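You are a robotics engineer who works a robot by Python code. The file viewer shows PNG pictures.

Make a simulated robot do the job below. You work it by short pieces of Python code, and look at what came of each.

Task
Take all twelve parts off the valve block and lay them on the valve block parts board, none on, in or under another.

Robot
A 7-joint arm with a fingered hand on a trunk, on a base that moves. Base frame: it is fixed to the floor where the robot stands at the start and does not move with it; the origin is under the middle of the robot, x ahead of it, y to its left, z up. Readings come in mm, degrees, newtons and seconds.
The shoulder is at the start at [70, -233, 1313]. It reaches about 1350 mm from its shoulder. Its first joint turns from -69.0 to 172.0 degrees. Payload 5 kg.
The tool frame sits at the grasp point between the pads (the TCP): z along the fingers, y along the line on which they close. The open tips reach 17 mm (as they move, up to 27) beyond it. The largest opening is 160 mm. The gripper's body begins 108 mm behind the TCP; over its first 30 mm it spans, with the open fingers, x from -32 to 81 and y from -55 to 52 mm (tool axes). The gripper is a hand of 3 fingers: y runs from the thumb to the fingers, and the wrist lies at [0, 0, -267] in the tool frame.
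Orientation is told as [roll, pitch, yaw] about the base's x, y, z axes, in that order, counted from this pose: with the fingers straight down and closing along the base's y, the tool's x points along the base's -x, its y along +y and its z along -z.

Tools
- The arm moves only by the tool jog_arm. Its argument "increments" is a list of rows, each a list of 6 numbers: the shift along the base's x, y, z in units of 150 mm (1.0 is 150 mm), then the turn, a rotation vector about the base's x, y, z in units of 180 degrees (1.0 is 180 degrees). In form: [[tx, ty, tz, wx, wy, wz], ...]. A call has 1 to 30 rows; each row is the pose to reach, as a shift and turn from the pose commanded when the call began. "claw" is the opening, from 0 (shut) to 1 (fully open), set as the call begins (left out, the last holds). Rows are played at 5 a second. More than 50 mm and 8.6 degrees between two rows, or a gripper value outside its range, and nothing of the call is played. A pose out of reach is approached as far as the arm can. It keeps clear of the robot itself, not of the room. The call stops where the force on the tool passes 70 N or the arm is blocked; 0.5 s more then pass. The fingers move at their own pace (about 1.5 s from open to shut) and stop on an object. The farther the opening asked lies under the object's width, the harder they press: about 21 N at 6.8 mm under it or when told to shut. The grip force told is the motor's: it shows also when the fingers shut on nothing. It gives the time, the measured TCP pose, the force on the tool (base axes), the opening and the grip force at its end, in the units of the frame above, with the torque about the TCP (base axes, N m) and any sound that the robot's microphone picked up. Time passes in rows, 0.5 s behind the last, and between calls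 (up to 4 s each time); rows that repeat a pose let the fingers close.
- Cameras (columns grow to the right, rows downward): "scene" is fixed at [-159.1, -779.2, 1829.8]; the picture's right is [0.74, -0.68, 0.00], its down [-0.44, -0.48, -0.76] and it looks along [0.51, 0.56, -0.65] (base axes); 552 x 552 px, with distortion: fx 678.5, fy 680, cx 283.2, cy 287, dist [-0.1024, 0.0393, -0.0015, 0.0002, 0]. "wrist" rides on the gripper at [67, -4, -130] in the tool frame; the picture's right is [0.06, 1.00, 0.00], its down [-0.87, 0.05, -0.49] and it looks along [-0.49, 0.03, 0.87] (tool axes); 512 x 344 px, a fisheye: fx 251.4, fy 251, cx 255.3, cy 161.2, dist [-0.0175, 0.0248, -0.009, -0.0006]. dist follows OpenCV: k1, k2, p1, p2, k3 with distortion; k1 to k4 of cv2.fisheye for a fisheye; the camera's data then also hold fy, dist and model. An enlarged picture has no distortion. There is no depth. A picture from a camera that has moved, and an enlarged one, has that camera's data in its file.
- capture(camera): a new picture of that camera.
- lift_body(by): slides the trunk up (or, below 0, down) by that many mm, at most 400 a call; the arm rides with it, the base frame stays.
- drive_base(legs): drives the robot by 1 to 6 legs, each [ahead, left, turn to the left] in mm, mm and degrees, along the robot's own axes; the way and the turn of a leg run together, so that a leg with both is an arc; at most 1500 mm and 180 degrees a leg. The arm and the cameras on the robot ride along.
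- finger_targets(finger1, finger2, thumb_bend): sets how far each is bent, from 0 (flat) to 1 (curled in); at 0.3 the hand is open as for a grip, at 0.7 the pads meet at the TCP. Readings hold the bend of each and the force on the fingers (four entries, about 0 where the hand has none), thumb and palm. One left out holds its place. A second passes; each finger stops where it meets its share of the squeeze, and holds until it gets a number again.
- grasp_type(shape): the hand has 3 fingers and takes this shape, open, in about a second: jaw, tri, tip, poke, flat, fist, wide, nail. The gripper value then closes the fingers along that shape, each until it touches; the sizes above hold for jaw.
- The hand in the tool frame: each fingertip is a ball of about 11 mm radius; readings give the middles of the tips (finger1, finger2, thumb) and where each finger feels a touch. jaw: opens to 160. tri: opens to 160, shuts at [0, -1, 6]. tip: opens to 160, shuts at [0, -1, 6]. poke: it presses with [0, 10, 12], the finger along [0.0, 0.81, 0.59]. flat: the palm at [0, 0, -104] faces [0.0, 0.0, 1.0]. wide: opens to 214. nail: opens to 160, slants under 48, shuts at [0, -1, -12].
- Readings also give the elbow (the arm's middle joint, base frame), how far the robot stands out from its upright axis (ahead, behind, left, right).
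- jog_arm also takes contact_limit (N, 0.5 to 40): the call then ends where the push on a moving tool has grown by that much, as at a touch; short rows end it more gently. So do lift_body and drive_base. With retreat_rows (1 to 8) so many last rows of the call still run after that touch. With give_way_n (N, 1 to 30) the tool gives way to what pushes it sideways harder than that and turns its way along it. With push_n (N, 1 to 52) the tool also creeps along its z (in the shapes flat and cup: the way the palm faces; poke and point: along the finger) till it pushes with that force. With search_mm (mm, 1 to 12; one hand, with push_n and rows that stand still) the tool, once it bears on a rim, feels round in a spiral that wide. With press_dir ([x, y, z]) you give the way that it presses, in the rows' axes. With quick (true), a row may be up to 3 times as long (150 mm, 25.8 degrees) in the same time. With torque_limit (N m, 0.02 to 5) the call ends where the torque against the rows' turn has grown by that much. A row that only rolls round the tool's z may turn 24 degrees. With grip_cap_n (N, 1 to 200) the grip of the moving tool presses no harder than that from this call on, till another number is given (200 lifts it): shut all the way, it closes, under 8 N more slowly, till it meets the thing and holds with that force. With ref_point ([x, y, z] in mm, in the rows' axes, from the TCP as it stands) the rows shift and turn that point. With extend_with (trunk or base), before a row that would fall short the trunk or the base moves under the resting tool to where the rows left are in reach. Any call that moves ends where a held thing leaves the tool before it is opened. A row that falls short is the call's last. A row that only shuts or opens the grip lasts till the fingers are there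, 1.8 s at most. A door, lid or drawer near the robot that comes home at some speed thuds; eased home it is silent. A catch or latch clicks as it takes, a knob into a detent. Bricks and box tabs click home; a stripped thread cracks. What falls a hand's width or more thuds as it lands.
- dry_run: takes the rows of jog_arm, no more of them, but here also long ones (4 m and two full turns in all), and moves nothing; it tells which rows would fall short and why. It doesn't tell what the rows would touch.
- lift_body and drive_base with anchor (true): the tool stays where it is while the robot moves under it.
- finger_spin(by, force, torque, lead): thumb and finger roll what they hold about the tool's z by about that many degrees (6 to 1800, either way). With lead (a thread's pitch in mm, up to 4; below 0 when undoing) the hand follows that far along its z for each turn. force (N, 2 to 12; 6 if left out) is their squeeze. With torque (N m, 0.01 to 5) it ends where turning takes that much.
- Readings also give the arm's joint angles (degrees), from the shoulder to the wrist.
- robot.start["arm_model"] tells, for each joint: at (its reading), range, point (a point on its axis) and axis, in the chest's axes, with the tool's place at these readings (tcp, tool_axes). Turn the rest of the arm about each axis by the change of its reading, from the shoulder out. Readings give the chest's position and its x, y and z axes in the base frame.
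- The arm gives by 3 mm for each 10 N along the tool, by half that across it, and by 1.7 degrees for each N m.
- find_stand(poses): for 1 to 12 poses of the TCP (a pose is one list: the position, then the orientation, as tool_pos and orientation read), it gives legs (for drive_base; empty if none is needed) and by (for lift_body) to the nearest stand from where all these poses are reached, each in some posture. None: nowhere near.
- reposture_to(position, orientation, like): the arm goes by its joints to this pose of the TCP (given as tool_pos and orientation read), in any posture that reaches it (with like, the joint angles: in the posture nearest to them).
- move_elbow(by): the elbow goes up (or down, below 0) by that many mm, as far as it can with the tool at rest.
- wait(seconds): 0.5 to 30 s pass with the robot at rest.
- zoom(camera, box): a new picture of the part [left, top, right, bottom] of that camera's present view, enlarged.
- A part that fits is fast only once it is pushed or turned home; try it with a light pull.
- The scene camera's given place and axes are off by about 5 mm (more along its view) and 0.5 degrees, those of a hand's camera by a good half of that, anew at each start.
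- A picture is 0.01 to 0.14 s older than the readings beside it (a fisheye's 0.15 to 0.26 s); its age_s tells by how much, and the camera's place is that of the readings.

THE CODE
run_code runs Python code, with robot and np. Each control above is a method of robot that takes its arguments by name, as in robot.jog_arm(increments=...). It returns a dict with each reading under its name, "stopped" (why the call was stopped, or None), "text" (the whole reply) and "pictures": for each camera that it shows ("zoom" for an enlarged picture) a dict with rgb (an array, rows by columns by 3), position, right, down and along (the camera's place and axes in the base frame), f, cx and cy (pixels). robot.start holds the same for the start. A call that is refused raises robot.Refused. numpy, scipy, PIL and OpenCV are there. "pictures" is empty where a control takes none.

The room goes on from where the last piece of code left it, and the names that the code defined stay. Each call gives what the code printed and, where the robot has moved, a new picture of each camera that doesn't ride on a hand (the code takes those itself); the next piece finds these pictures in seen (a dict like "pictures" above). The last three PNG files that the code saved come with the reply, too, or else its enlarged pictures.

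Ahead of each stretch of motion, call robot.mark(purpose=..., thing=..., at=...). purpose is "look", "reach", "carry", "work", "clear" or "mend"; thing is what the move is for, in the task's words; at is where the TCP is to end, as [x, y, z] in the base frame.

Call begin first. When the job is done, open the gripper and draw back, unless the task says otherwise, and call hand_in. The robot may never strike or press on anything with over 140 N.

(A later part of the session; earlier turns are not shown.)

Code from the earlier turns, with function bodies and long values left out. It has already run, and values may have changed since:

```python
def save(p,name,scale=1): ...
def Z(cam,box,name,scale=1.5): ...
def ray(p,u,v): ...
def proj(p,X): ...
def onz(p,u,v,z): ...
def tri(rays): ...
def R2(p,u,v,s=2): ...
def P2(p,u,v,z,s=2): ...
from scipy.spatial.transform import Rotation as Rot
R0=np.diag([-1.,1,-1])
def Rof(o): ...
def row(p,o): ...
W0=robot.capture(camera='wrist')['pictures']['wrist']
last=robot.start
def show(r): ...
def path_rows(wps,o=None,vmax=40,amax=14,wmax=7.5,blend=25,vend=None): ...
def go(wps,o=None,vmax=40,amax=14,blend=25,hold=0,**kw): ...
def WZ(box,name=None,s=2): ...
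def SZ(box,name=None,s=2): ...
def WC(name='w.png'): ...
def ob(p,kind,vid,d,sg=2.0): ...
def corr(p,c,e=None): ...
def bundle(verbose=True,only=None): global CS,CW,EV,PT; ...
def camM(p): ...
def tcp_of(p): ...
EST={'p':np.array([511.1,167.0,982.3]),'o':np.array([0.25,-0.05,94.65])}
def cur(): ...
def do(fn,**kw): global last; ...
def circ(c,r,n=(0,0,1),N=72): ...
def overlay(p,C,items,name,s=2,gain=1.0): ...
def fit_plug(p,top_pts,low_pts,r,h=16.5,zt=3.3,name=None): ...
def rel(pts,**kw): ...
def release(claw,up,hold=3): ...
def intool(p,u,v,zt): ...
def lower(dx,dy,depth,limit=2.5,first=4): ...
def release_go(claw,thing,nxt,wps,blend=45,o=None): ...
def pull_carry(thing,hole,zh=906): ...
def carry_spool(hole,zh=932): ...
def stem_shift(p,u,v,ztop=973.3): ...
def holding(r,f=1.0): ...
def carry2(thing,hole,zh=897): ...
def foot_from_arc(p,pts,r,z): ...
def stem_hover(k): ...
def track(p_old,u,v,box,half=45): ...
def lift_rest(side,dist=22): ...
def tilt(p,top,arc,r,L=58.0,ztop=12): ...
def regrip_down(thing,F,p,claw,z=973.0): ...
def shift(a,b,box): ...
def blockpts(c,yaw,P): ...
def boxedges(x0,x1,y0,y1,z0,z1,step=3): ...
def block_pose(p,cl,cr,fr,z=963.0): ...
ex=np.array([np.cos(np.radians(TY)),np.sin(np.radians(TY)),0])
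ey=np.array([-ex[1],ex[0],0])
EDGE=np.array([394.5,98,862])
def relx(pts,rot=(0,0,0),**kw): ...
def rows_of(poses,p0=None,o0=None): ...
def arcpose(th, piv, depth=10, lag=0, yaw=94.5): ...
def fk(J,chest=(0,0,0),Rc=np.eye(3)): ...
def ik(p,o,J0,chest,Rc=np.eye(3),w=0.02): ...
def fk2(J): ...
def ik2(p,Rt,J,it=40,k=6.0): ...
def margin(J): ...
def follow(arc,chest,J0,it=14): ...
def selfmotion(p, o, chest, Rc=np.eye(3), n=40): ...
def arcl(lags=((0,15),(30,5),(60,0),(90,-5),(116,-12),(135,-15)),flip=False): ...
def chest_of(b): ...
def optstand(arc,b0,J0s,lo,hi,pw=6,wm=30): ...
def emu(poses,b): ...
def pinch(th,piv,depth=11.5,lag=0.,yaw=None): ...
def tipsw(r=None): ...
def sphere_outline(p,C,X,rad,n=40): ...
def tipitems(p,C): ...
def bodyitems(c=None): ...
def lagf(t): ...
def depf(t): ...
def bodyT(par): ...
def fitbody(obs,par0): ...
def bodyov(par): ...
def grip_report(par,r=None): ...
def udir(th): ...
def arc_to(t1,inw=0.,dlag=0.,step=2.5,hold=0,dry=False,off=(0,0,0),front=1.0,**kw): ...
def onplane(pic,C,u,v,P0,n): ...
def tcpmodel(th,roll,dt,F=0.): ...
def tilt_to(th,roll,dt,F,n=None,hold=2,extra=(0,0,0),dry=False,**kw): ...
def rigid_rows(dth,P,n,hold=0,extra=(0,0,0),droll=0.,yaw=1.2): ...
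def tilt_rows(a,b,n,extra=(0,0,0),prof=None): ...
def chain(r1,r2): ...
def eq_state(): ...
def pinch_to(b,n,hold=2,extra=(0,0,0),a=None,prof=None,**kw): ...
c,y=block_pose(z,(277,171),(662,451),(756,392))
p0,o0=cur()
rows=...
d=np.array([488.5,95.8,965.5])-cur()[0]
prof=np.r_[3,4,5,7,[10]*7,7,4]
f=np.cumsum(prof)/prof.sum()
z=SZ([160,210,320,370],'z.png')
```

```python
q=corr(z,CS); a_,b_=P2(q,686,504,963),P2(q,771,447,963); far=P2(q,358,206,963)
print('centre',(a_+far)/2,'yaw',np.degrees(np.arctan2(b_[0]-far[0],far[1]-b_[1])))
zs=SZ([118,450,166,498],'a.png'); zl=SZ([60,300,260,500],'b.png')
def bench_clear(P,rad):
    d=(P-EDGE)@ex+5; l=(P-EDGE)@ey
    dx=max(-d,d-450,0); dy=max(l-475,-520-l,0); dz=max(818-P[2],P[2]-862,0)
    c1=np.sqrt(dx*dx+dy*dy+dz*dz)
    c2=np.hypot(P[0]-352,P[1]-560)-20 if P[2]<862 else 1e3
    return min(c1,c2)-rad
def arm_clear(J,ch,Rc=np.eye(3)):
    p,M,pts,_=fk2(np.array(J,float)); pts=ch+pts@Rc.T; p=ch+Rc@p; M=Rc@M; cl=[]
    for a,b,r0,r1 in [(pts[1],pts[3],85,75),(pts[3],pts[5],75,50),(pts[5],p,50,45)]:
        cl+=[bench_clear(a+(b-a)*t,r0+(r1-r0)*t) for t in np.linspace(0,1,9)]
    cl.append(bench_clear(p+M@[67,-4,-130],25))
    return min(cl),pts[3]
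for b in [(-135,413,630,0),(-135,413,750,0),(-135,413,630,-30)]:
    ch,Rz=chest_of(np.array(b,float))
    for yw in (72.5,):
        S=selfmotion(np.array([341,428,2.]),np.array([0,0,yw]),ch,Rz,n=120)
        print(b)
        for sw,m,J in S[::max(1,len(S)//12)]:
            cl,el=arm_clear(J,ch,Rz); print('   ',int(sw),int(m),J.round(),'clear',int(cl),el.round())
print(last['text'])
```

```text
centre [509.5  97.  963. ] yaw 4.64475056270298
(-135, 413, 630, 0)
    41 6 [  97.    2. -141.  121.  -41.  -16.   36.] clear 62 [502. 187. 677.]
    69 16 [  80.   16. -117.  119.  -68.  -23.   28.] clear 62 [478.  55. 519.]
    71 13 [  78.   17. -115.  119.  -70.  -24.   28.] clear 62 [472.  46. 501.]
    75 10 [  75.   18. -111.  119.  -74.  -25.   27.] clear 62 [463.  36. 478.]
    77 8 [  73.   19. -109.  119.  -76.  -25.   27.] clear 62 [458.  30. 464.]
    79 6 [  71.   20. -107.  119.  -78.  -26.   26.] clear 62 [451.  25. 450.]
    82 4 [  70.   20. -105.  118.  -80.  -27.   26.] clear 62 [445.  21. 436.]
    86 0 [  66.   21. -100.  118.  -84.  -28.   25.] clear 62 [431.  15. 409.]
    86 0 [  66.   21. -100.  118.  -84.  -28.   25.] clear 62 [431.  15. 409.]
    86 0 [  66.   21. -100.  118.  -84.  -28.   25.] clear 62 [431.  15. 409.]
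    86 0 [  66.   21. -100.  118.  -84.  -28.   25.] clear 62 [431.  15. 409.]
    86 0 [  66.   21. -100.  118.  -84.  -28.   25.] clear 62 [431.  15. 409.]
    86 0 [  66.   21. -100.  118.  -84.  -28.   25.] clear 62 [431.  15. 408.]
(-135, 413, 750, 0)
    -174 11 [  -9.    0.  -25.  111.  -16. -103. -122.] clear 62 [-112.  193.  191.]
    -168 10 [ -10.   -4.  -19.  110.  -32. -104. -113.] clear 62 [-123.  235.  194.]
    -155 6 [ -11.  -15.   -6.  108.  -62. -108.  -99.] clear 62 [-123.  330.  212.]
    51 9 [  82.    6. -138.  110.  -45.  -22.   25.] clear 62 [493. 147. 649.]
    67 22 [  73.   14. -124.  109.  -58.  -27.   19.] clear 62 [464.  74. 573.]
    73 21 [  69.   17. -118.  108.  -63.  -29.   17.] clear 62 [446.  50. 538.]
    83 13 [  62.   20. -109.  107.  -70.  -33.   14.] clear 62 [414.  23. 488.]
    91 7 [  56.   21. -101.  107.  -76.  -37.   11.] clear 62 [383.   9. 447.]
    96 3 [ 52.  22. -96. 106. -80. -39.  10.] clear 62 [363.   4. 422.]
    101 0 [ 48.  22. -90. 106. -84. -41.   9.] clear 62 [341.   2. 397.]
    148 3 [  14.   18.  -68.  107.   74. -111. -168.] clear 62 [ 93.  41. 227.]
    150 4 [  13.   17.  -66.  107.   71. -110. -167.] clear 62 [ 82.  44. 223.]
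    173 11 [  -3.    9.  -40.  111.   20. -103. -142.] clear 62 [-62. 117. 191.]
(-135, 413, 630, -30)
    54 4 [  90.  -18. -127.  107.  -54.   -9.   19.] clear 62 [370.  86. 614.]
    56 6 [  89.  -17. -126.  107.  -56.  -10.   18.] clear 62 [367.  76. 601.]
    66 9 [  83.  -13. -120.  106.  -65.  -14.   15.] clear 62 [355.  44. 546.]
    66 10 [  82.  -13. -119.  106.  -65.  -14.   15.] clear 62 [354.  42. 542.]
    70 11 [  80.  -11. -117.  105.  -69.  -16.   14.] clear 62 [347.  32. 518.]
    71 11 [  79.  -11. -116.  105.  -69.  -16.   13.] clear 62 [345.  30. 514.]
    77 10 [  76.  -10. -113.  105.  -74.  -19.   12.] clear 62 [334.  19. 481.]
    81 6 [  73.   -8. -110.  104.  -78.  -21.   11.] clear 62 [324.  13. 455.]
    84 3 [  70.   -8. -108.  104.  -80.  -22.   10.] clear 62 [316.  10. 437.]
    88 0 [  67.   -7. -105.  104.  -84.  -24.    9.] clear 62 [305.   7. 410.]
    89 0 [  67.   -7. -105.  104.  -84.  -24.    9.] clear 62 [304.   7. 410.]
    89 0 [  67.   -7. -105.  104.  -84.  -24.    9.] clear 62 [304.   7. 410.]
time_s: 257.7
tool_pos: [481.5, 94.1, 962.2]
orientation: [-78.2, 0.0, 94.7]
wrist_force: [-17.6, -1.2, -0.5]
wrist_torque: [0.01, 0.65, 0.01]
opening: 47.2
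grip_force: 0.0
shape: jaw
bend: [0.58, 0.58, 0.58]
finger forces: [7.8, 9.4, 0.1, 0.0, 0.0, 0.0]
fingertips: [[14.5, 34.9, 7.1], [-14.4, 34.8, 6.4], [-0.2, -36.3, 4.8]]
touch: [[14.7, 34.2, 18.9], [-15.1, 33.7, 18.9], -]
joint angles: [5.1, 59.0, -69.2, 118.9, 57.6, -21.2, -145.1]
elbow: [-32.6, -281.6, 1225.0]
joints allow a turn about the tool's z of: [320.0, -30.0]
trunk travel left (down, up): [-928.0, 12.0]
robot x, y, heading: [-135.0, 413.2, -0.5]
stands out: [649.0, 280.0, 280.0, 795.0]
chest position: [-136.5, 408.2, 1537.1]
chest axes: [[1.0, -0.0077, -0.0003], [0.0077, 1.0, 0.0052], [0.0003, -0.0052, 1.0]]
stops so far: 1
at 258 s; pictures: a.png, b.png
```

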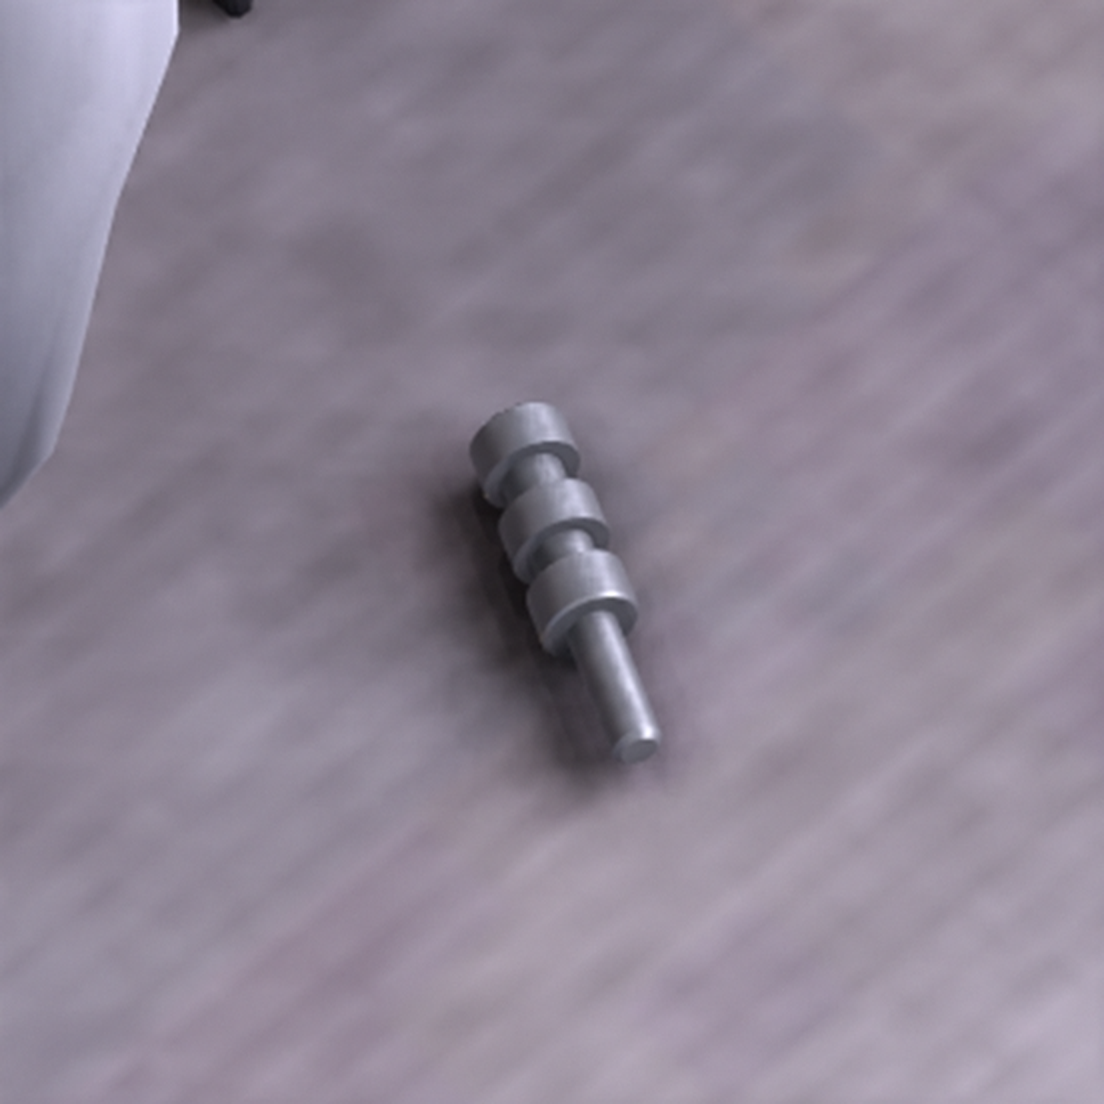

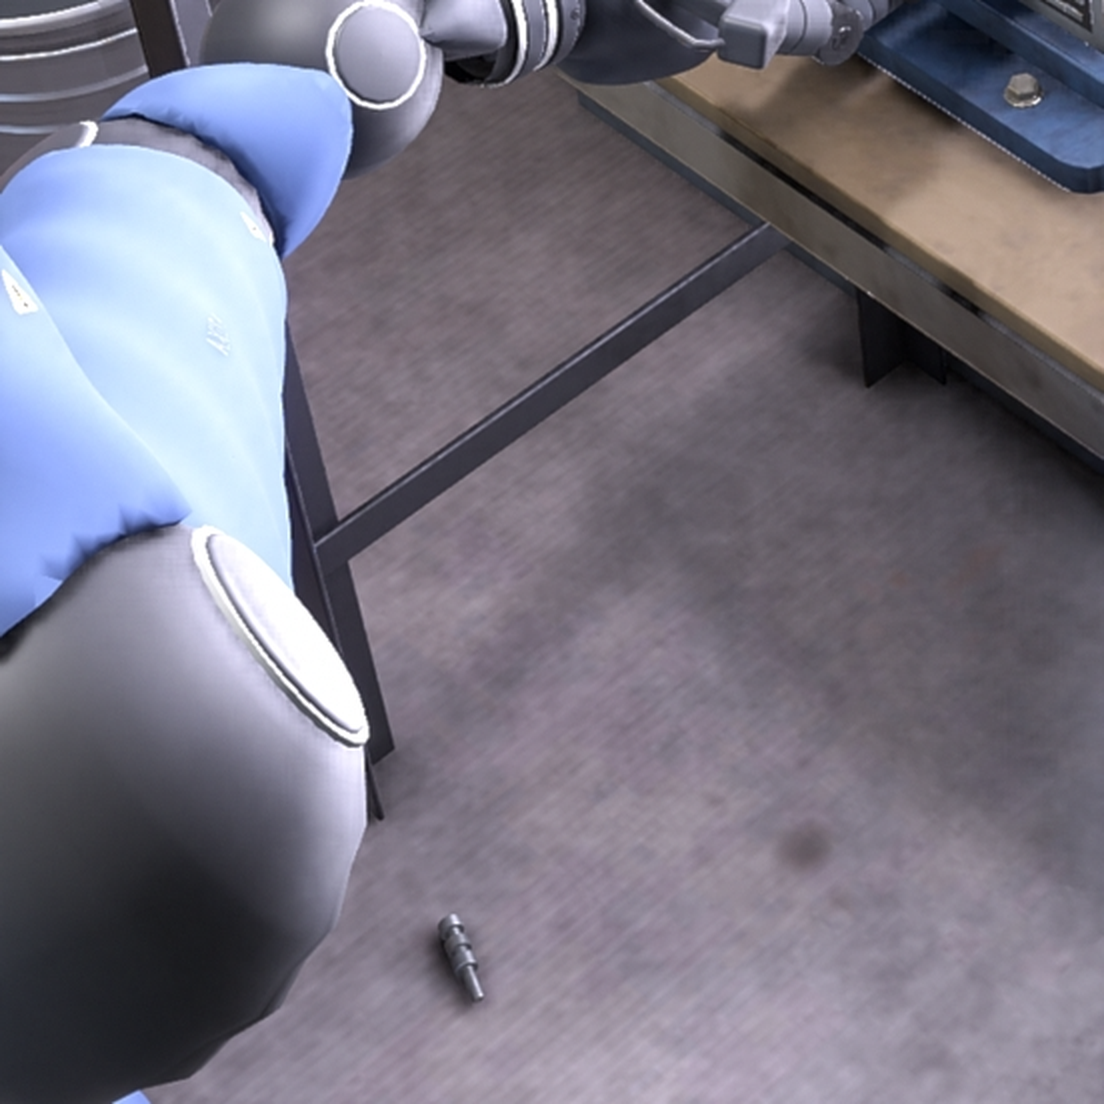

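```python
def sim(poses,J,ch,Rc,k=2.0):
    out=[]
    for p,o in poses:
        J,e,pts=ik2(Rc.T@(np.array(p,float)-ch),Rc.T@Rof(o),J,12,k=k); cl,el=arm_clear(J,ch,Rc); out.append((J,e,cl,el))
    return out
def poses_of(rows,p0=None,o0=None):
    if p0 is None: p0,o0=cur()
    return [(p0+150*np.array(r[:3]),Rot.from_matrix(Rot.from_rotvec(np.array(r[3:])*np.pi).as_matrix()@Rof(o0)@R0.T).as_euler('xyz',degrees=True)) for r in rows]
ch=np.array(last['chest position']); Rc=np.array(last['chest axes']).T; J=np.array(last['joint angles'])
T1=np.array([275.,70,960]); O1=(0,0,72.5)
rows1=path_rows([(420,90,975),T1],O1,vmax=40,amax=10,wmax=7,blend=60)
print(len(rows1),robot.dry_run(increments=rows1)['text'])
out=sim(poses_of(rows1),J,ch,Rc)
for J_,e,cl,el in out[::3]+out[-1:]: print(J_.round(),round(e,1),int(cl),el.round())
J1=out[-1][0]
print('lowering',[int(arm_clear(J1,ch-[0,0,d],Rc)[0]) for d in range(0,801,100)])
P=[(T1-[0,0,800]+(np.array([341,428,50])-T1+[0,0,800])*t,O1) for t in np.linspace(0,1,10)]+[((341,428,2),O1)]
for J_,e,cl,el in sim(P,J1,ch-[0,0,800],Rc)[::2]: print(J_.round(),round(e,1),int(cl),el.round())
print(robot.dry_run(increments=rows1[::2]+[rows1[-1]]+rows_of([(np.array(p)+[0,0,800],o) for p,o in P]))['text'])
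```

```text
15 every row is in reach
fingertips at the last pose, as now bent (base frame): [[244.0, 68.0, 955.0], [254.0, 96.0, 956.0], [317.0, 61.0, 959.0]]
[   5.   59.  -69.  120.   56.  -23. -144.] 0.0 56 [ -33. -290. 1221.]
[   5.   64.  -68.  129.   51.  -41. -140.] 0.0 62 [ -35. -314. 1257.]
[  13.   72.  -67.  137.   16.  -62. -105.] 0.0 63 [ -14. -348. 1334.]
[ 35.  68. -67. 138. -69. -54. -25.] 0.0 73 [  74. -335. 1345.]
[ 54.  67. -84. 136. -79. -34.  -9.] 0.0 98 [ 133. -329. 1389.]
[ 63.  67. -94. 135. -76. -28.  -7.] 0.0 107 [ 153. -328. 1416.]
lowering [107, 71, 69, 67, 66, 97, 152, 208, 264]
[ 66.  66. -98. 135. -75. -28.  -7.] 0.0 253 [ 158. -327.  626.]
[  71.   54. -107.  133.  -73.  -30.    3.] 0.0 187 [ 260. -262.  610.]
[  74.   42. -113.  129.  -70.  -30.   11.] 0.0 151 [ 346. -177.  602.]
[  75.   31. -116.  123.  -68.  -29.   17.] 0.0 138 [406. -85. 592.]
[  75.   21. -117.  117.  -67.  -27.   21.] 0.0 102 [441.   4. 580.]
[  71.   16. -119.  108.  -63.  -28.   18.] 0.0 62 [441.  50. 541.]
every row is in reach
fingertips at the last pose, as now bent (base frame): [[310.0, 426.0, 797.0], [320.0, 454.0, 798.0], [383.0, 419.0, 801.0]]
at 258 s; pictures: scene
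```

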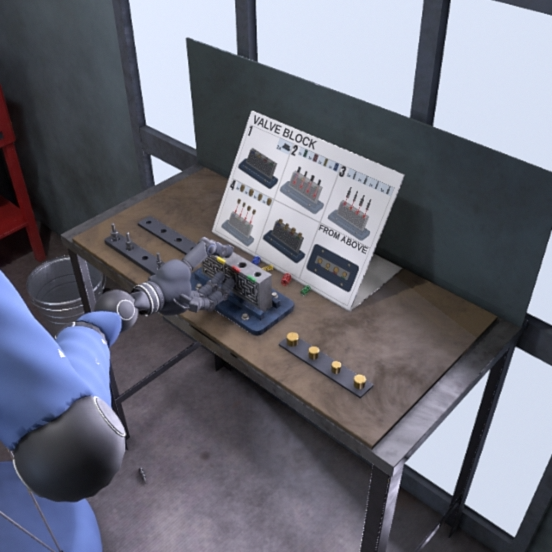

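```python
EST['p']=np.array([488.,95.5,965.]); EST['o']=np.array([-79.3,0,94.4])
robot.mark(purpose='clear',thing='valve block',at=[275.,70.,960.])
rows1=path_rows([(420,90,975),T1],O1,vmax=40,amax=10,wmax=7,blend=60)
r=do(robot.jog_arm,increments=rows1)
J=np.array(r['joint angles']); ch=np.array(r['chest position']); Rc=np.array(r['chest axes']).T
print(r['elbow'],'lowering',[int(arm_clear(J,ch-[0,0,d],Rc)[0]) for d in range(0,801,100)])
w=WC('w.png'); z=SZ([200,215,330,345],'z.png')
```

```text
t 262.2 pos [277.0, 70.1, 957.8] ori [-0.1, 0.0, 72.4] F [-0.8, 0.5, -0.2] T [0.01, 0.0, -0.01] open 47.7 grip 0.1 stopped None
  tips [[14.8, 35.6, 6.1], [-14.8, 35.4, 7.3], [-0.2, -36.3, 4.8]] ff [0.0, 0.0, 0.1, 0.0, 0.1, 0.0] J [57.0, 66.9, -86.9, 135.7, -79.5, -28.8, -7.1]
  > joints allow a turn about the tool's z of: [180.0, -160.0]
  > stops so far: 1
  est [275.6  70.  959.3] [-0.   0.  72.5] meas-est [ 2.   0.1 -2.2]
[140.8, -319.8, 1401.0] lowering [107, 72, 70, 69, 68, 99, 161, 222, 283]
at 262 s; pictures: scene, w.png, z.png
```

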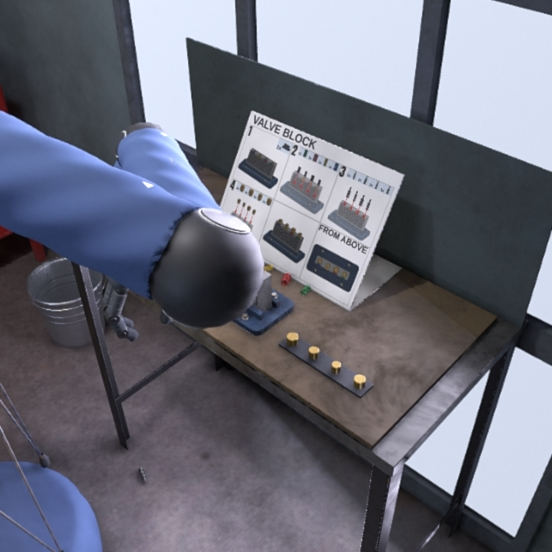

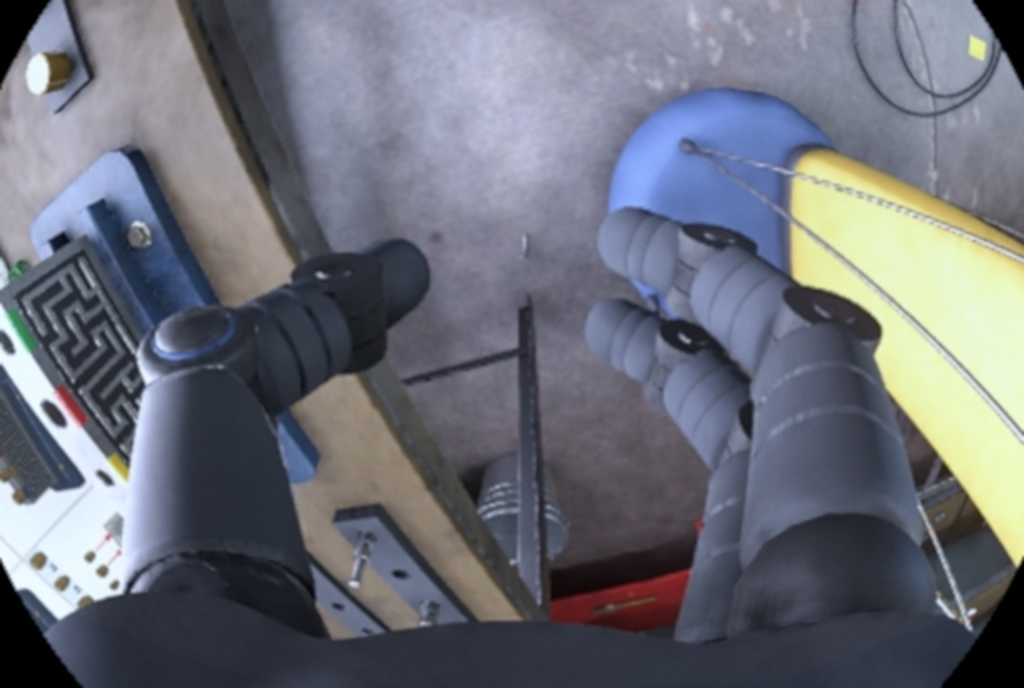

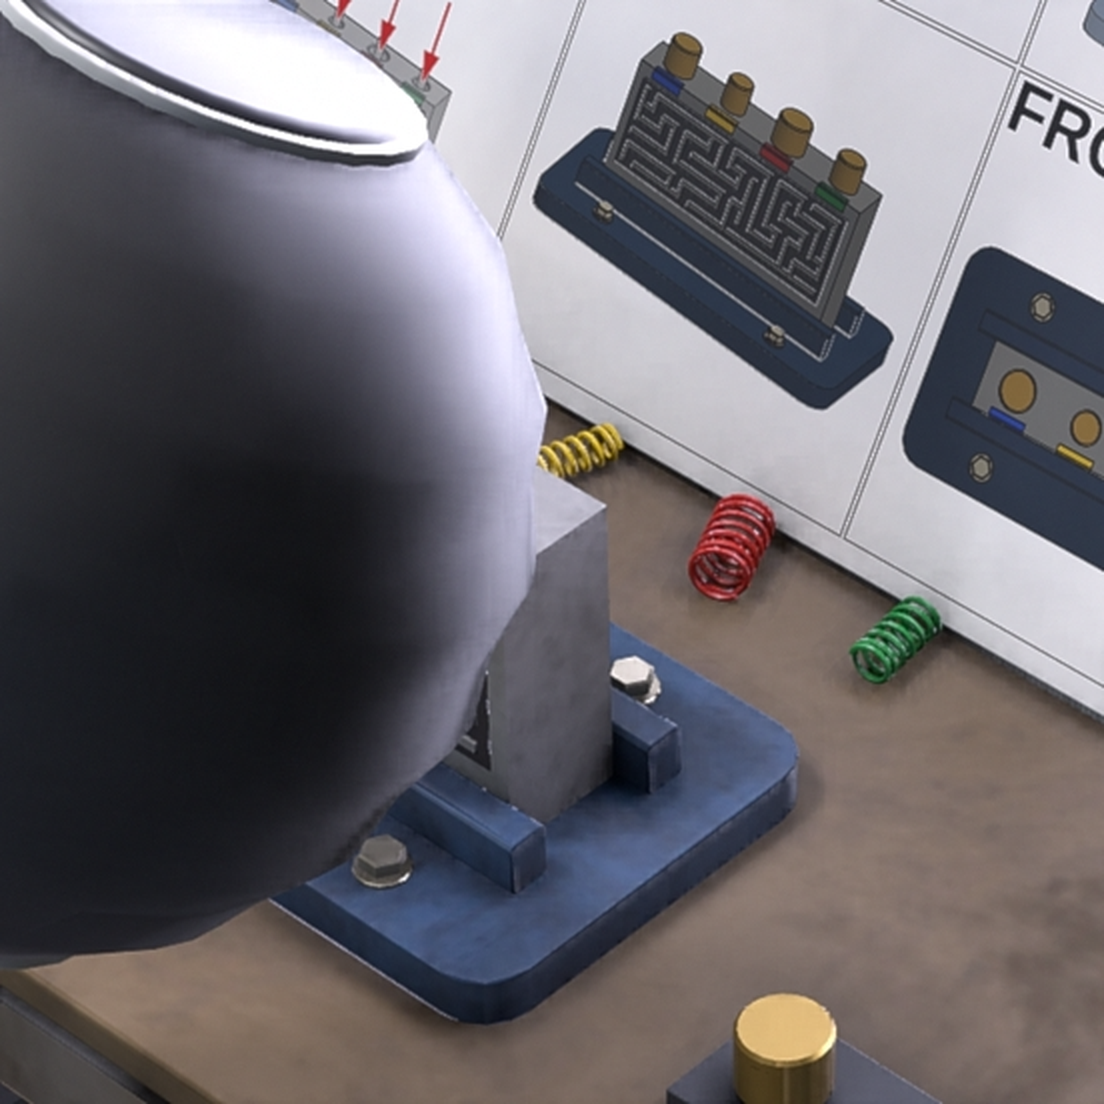

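```python
q=corr(W0,CW)
print([P2(q,u,v,0).round() for u,v in [(240,70),(125,127),(90,170),(245,20)]])
q=corr(w,CW); print('spool',P2(q,525,246,7))
robot.mark(purpose='mend',thing='green spool',at=[341.,432.,2.])
for by in (-400,-400):
    r=do(robot.lift_body,by=by)
    EST['p']=np.array(r['tool_pos'],float); EST['o']=np.array(r['orientation'],float)
    if r['stopped']: break
print(r['elbow'],r['chest position'])
w=WC('w.png'); zs=SZ([118,450,166,498],None)
```

```text
[array([ 207., -378.,    0.]), array([ 331., -850.,    0.]), array([  460., -1060.,     0.]), array([  62., -358.,    0.])]
spool [339.4 420.5   7. ]
t 268.1 pos [276.4, 71.8, 558.8] ori [-0.1, 0.0, 72.4] F [0.2, 0.2, 0.5] T [0.01, -0.01, 0.0] open 47.7 grip 0.1 stopped None
  tips [[14.8, 35.6, 6.1], [-14.8, 35.4, 7.3], [-0.2, -36.3, 4.8]] ff [0.0, 0.0, 0.0, 0.0, 0.0, 0.0] J [57.1, 67.1, -87.1, 135.5, -79.1, -28.8, -7.6]
  > stops so far: 1
  est [276.4  71.8 558.8] [-0.1  0.  72.4] meas-est [   0.8    1.8 -400.5]
t 274.1 pos [275.1, 71.5, 159.0] ori [-0.1, 0.0, 72.4] F [1.0, -0.1, -0.1] T [-0.03, 0.0, -0.01] open 47.7 grip 0.0 stopped None
  tips [[14.8, 35.6, 6.1], [-14.8, 35.4, 7.3], [-0.2, -36.3, 4.8]] ff [0.1, 0.0, 0.0, 0.2, 0.1, 0.0] J [57.0, 67.2, -87.2, 135.2, -78.8, -28.9, -8.1]
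  > stops so far: 1
  est [275.1  71.5 159. ] [-0.1  0.  72.4] meas-est [  -1.3   -0.3 -399.8]
[139.6, -322.1, 603.7] [-133.2, 412.7, 739.7]
at 274 s; pictures: scene, w.png
```

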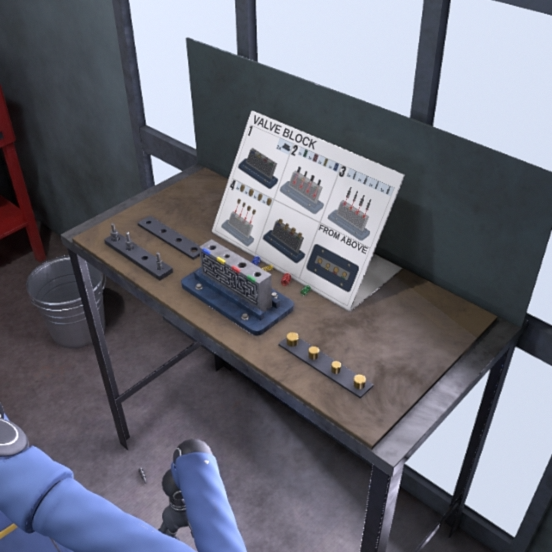

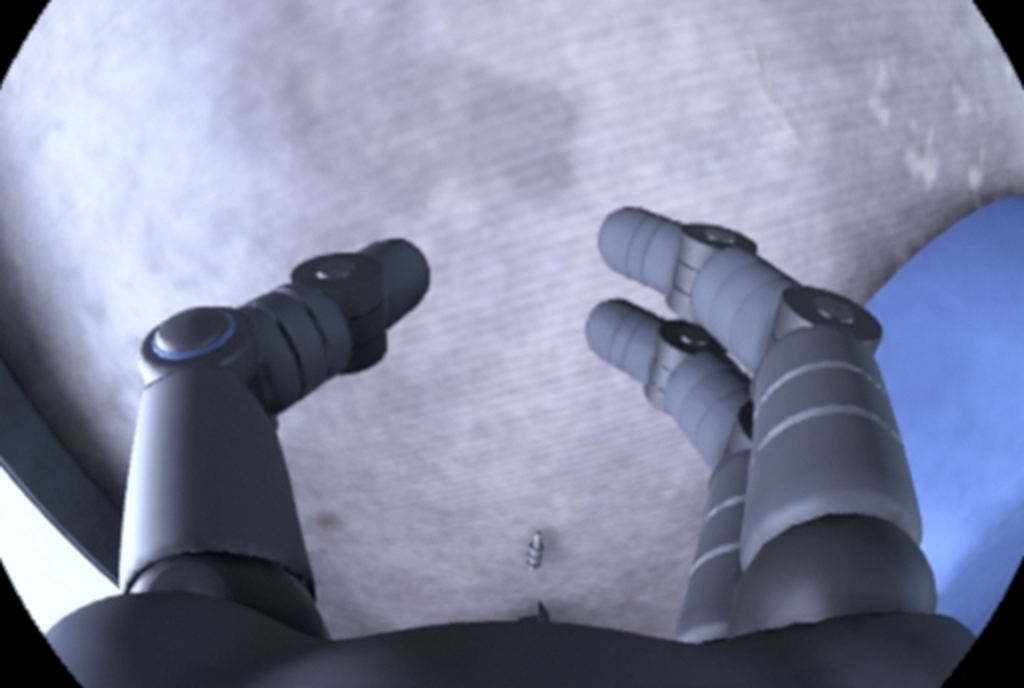

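```python
q=corr(zs,CS); tip=P2(q,637,745,7); ft=P2(q,521,447,7); print('scene',tip,ft)
q=corr(w,CW); print('wrist',P2(q,537,533,7),P2(q,534,568,7))
axs=(ft-tip)/np.linalg.norm(ft-tip); yw=np.degrees(np.arctan2(axs[1],axs[0])); print(yw)
G=ft-axs*17.5
robot.mark(purpose='reach',thing='green spool',at=[float(G[0]),float(G[1]),2.])
do(robot.grasp_type,shape='nail')
H=np.array([G[0],G[1],42.])
rows=path_rows([H+[-8,-45,30],H],(0,0,yw),vmax=44,amax=11,blend=45)
print(len(rows),robot.dry_run(increments=rows)['text'])
r=do(robot.jog_arm,increments=rows,claw=0.18); print(r['elbow'])
w=WC('w.png'); wz=WZ([200,50,310,180],'z.png')
```

```text
scene [331.1 396.9   7. ] [346.6 448.9   7. ]
wrist [333.7 392.8   7. ] [349.6 454.    7. ]
73.39484545032086
t 275.0 pos [275.1, 71.6, 158.6] ori [-0.1, 0.0, 72.4] F [0.6, 0.3, 0.1] T [-0.03, 0.0, 0.04] open 158.4 grip 0.1 stopped None
  tips [[14.9, 88.1, 7.3], [-15.0, 88.3, 7.9], [-0.2, -90.5, 6.3]] ff [0.1, 0.0, 0.1, 0.0, 0.1, 0.0] J [56.9, 67.2, -87.3, 135.2, -78.7, -28.9, -8.1]
  > stops so far: 1
  est [275.1  71.5 158.9] [-0.1  0.  72.4] meas-est [ 0.   0.1 -0.4]
12 every row is in reach
fingertips at the last pose, as now bent (base frame): [[254.0, 441.0, 34.0], [262.0, 470.0, 34.0], [429.0, 406.0, 36.0]]
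t 278.5 pos [342.8, 431.7, 41.4] ori [-0.1, -0.2, 73.4] F [0.6, -0.3, 0.6] T [0.01, 0.03, -0.01] open 29.8 grip 0.0 stopped None
  tips [[14.8, 24.3, -10.9], [-15.4, 24.9, -11.1], [-0.5, -27.1, -13.1]] ff [0.0, 0.0, 0.0, 0.0, 0.0, 0.1] J [71.6, 17.6, -114.3, 112.5, -68.6, -27.8, 19.7]
  > joints allow a turn about the tool's z of: [150.0, -200.0]
  > stops so far: 1
  est [342.  432.   41.8] [-0.  -0.1 73.4] meas-est [ 1.2 -0.4 -0.6]
[443.9, 41.2, 546.7]
at 278 s; pictures: scene, w.png, z.png
```

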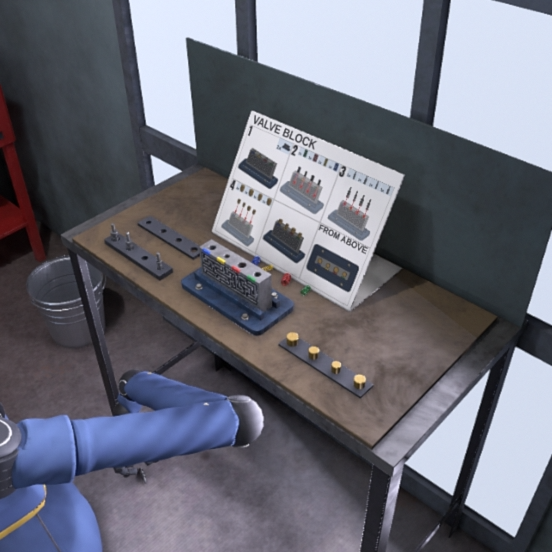

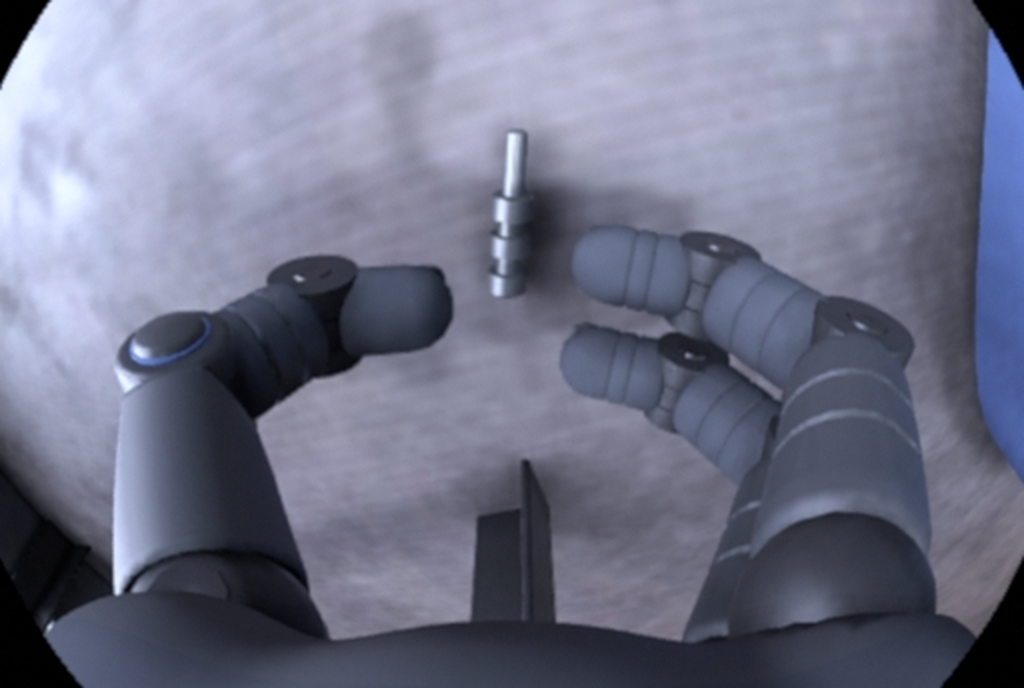

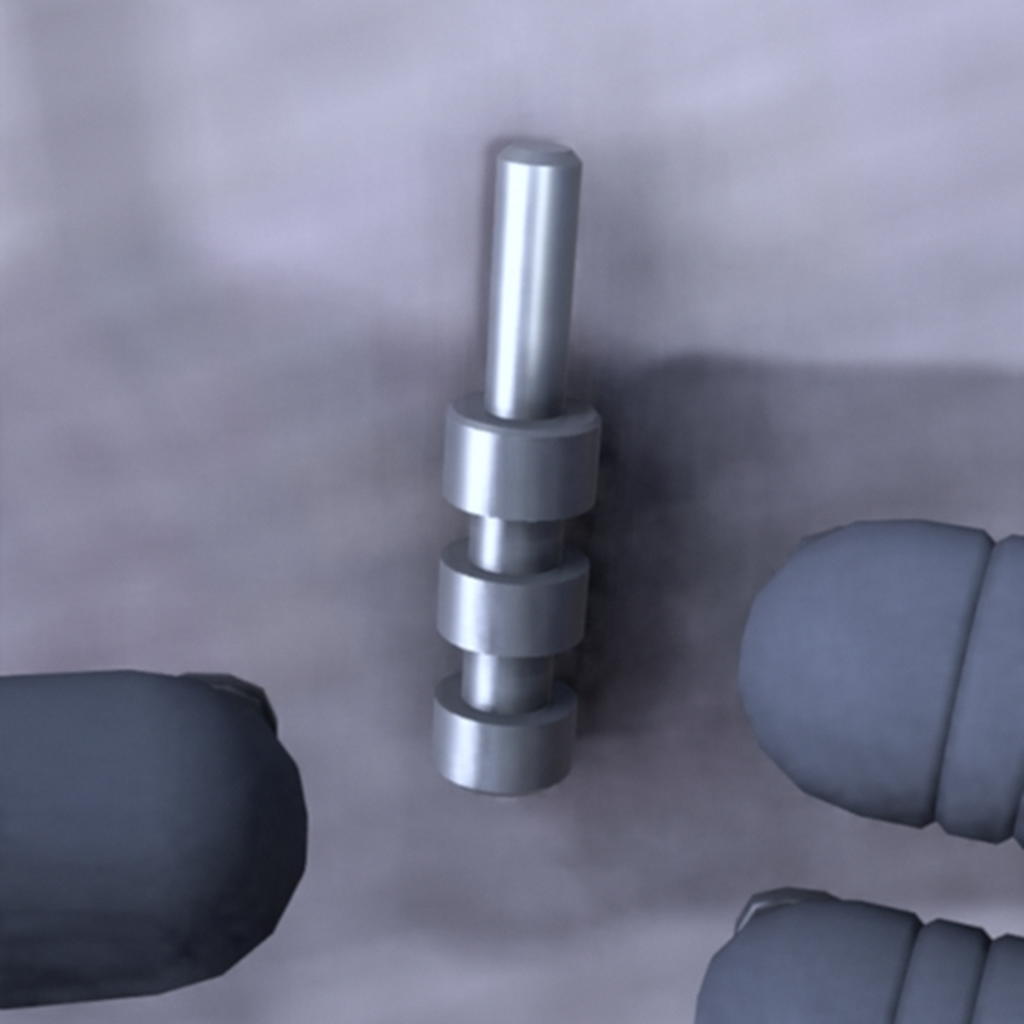

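```python
q=corr(wz,CW); pt,ot=tcp_of(wz); print(pt,ot)
# top-surface points of the lands (z=14) and side silhouettes (z=7)
pts={'land3 top':(522,478,14),'land2 top':(512,617,14),'land1 top':(505,762,14),'l3L':(445,452,7),'l3R':(600,460,7),'l1L':(434,722,7),'l1R':(576,728,7),'l2L':(439,588,7),'l2R':(588,593,7),'tip':(540,152,7)}
for k,(u,v,zz) in pts.items():
    X=P2(q,u,v,zz); print(k,X,(X-pt)@Rof(ot))
print('diam',np.linalg.norm(P2(q,445,452,7)-P2(q,600,460,7)))
for k,(u,v) in {'thumb':(307,830),'f1':(740,665)}.items(): print(k,intool(wz,u,v,-12))
```

```text
[344.3 431.2  42.5] [-0.  -0.2 73.4]
land3 top [340.8 419.   14. ] [12.8 -0.1 28.5]
land2 top [344.7 431.7  14. ] [-0.4 -0.2 28.5]
land1 top [348.7 446.1  14. ] [-15.4   0.1  28.5]
l3L [347.7 417.2   7. ] [12.6 -7.2 35.5]
l3R [333.9 421.1   7. ] [12.8  7.2 35.5]
l1L [355.5 443.5   7. ] [-14.9  -7.1  35.5]
l1R [341.8 447.4   7. ] [-14.6   7.1  35.5]
l2L [351.5 429.9   7. ] [-0.7 -7.2 35.5]
l2R [337.6 433.6   7. ] [-0.3  7.1 35.5]
tip [333.4 393.7   7. ] [39.2 -0.2 35.4]
diam 14.385896533147895
thumb [ -2.2 -15.  -12. ]
f1 [ 12.9  15.3 -12. ]
at 278 s; pictures: none, as the robot has not moved
```

```python
tx_=Rof(ot)[:,0]
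d=tx_*0.8
r=rel([d*0.3+[0,0,-8],d*0.7+[0,0,-20],d+[0,0,-30],d+[0,0,-35.5]],claw=0.155)
r=rel([(0,0,0)]*6,push_n=3)
wz=WZ([200,80,310,210],'z.png')
```

```text
t 279.7 pos [345.3, 430.2, 5.9] ori [-0.1, -0.2, 73.4] F [0.3, 0.3, -1.3] T [-0.02, 0.02, -0.01] open 24.2 grip 0.0 stopped None
  tips [[14.8, 22.6, -11.2], [-15.0, 23.5, -11.3], [-0.5, -24.7, -12.9]] ff [0.0, 0.1, 0.1, 0.0, 0.1, 0.1] J [69.1, 17.6, -115.1, 109.1, -66.1, -29.2, 16.0]
  > joints allow a turn about the tool's z of: [160.0, -200.0]
  > stops so far: 1
  est [342.8 430.9   6.2] [-0.1 -0.1 73.4] meas-est [ 3.6 -1.  -0.4]
t 281.3 pos [346.3, 429.5, 0.2] ori [-0.1, -0.2, 73.3] F [-0.4, 0.3, 0.5] T [0.04, 0.0, -0.01] open 24.2 grip 0.0 stopped None
  tips [[14.8, 22.6, -11.2], [-15.0, 23.5, -11.3], [-0.5, -24.7, -12.9]] ff [0.0, 0.0, 0.1, 0.1, 0.1, 0.0] J [68.7, 17.5, -115.3, 108.5, -65.7, -29.3, 15.4]
  > mean force: [-0.18, -0.04, 0.12]
  > joints allow a turn about the tool's z of: [160.0, -200.0]
  > stops so far: 1
  est [346.3 429.5   0.2] [-0.1 -0.2 73.3] meas-est [ 3.5 -1.4 -6. ]
at 281 s; pictures: scene, z.png
```

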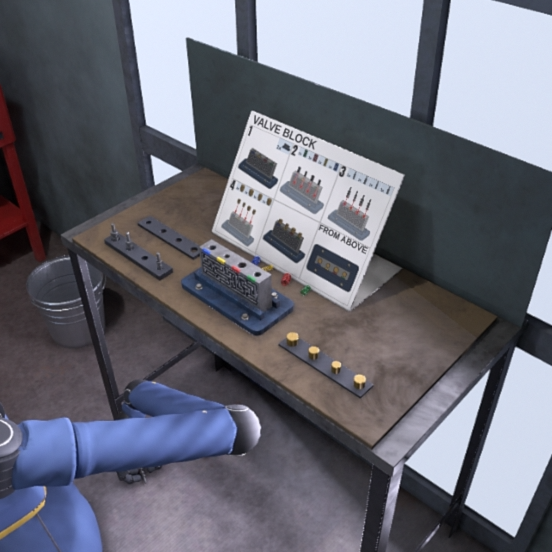

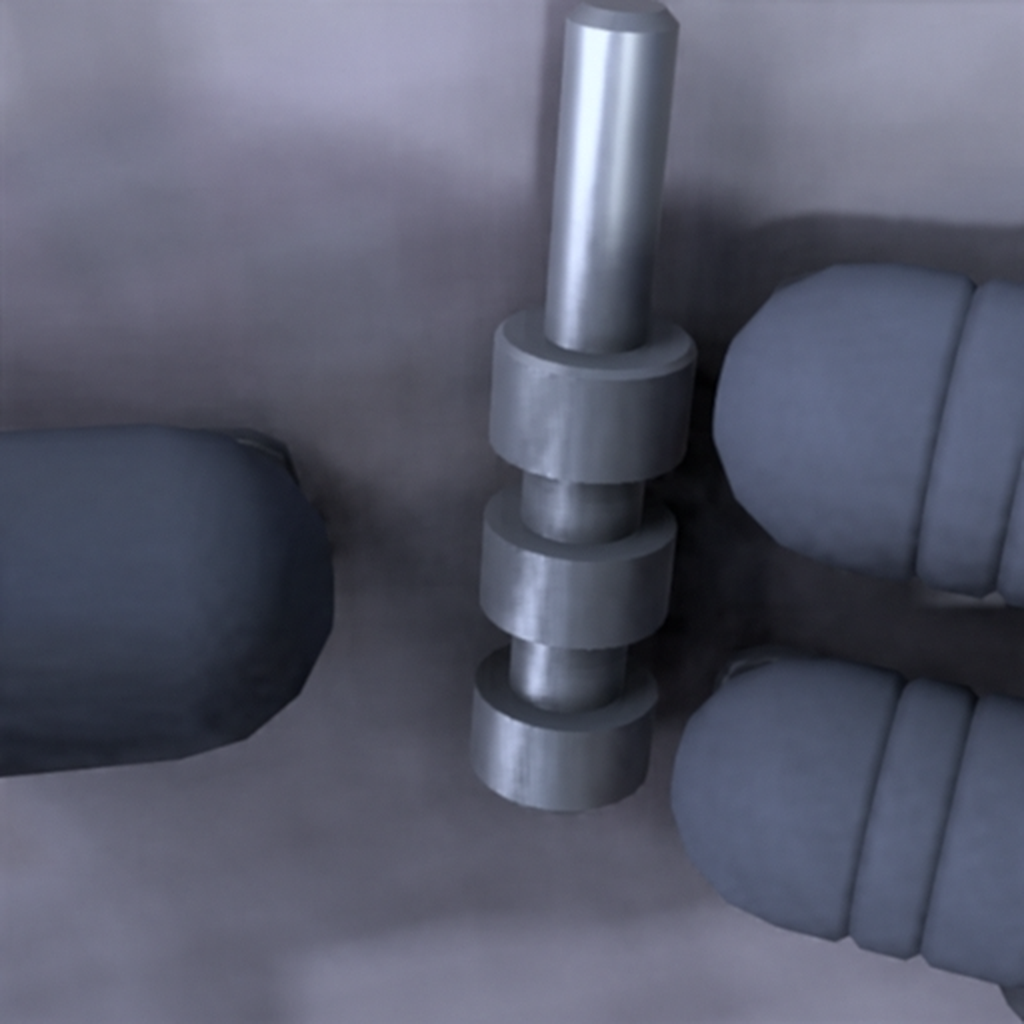

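```python
a_=intool(wz,489,385,-6.5); b_=intool(wz,695,390,-6.5); print(a_,b_, intool(wz,473,712,-6.5), intool(wz,655,720,-6.5))
ty_=Rof(ot)[:,1]; d=ty_*3.2
r=rel([d*0.5,d,d,d,d,d],push_n=3)
wz=WZ([200,80,310,210],'z.png')
```

```text
[12.  -2.4 -6.5] [12.6 12.1 -6.5] [-15.1  -2.1  -6.5] [-14.9  12.   -6.5]
t 282.9 pos [340.8, 429.4, -1.2] ori [0.0, -0.2, 73.3] F [-0.7, -0.3, 2.4] T [-0.01, 0.0, 0.03] open 25.1 grip 0.0 stopped None
  tips [[14.9, 22.9, -11.7], [-14.4, 23.0, -11.7], [-0.5, -24.7, -12.9]] ff [1.4, 0.0, 0.1, 0.1, 1.0, 0.1] J [68.5, 17.4, -115.3, 108.6, -65.7, -29.6, 15.6]
  > mean force: [-0.23, -0.22, 2.82]
  > touch: [[15.9, 18.8, -1.3], -, [0.2, -23.7, -0.9]]
  > joints allow a turn about the tool's z of: [160.0, -200.0]
  > stops so far: 1
  est [340.8 429.4  -1.2] [ 0.  -0.2 73.3] meas-est [-2.4 -1.  -1.4]
at 283 s; pictures: scene, z.png
```

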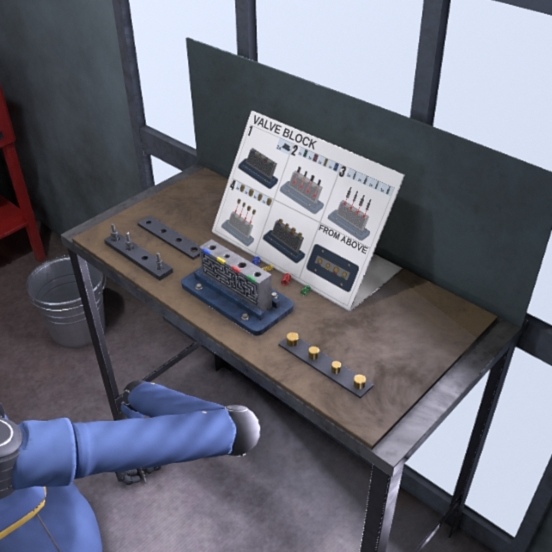

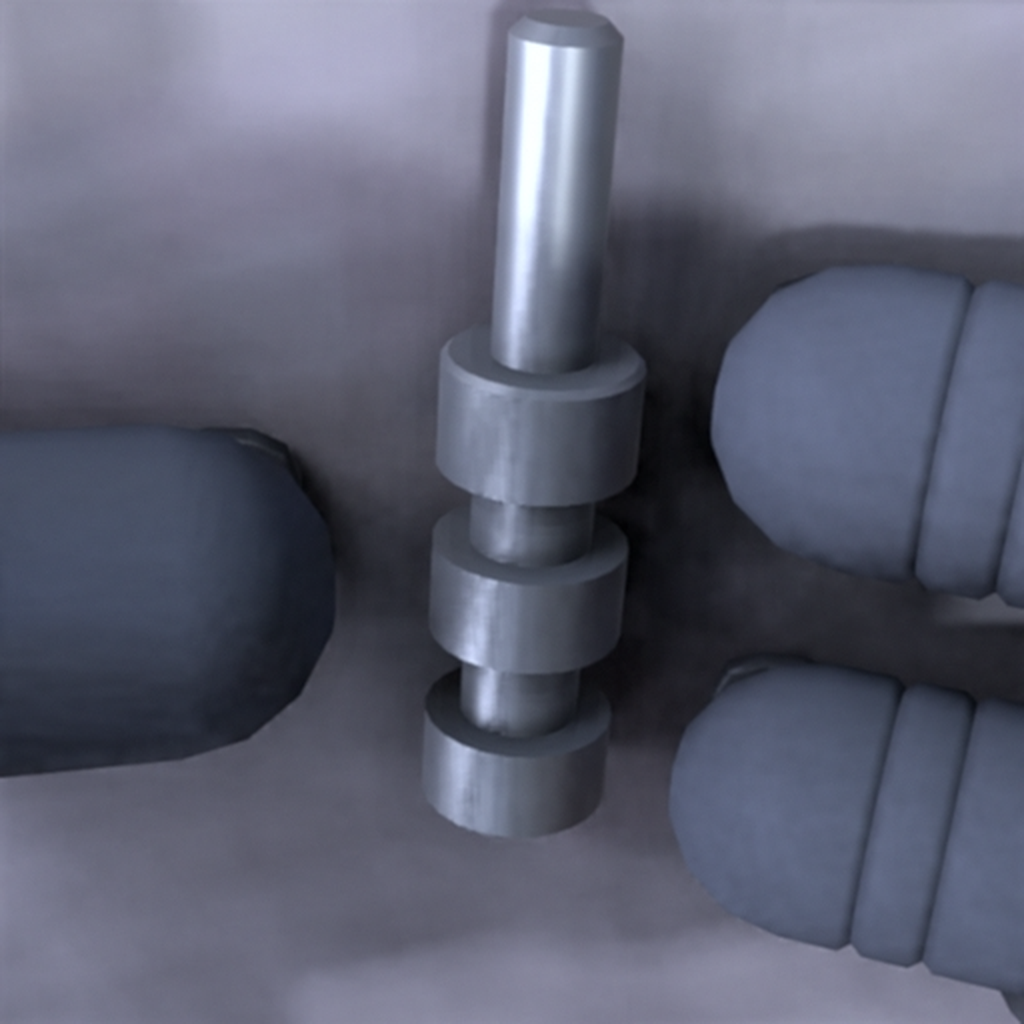

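```python
r=rel([(0,0,0)]*8,push_n=3,claw=0,grip_cap_n=6)
wz=WZ([200,80,310,210],'z.png')
```

```text
t 284.7 pos [340.8, 429.5, -1.7] ori [0.0, -0.2, 73.3] F [-0.8, 0.9, 3.1] T [0.0, 0.04, 0.0] open 9.8 grip 6.1 stopped None
  tips [[14.7, 13.9, -12.4], [-14.4, 15.5, -11.7], [0.1, -17.5, -14.4]] ff [3.6, 2.1, 0.0, 0.0, 4.3, 0.0] J [68.4, 17.4, -115.4, 108.5, -65.6, -29.6, 15.5]
  > mean force: [-0.14, 0.02, 2.86]
  > touch: [[14.9, 8.9, -5.9], [-14.9, 6.0, -10.2], [0.1, -7.9, -10.2]]
  > joints allow a turn about the tool's z of: [160.0, -200.0]
  > stops so far: 1
  est [340.8 429.5  -1.7] [ 0.  -0.2 73.3] meas-est [ 0.   0.1 -0.5]
at 285 s; pictures: scene, z.png
```

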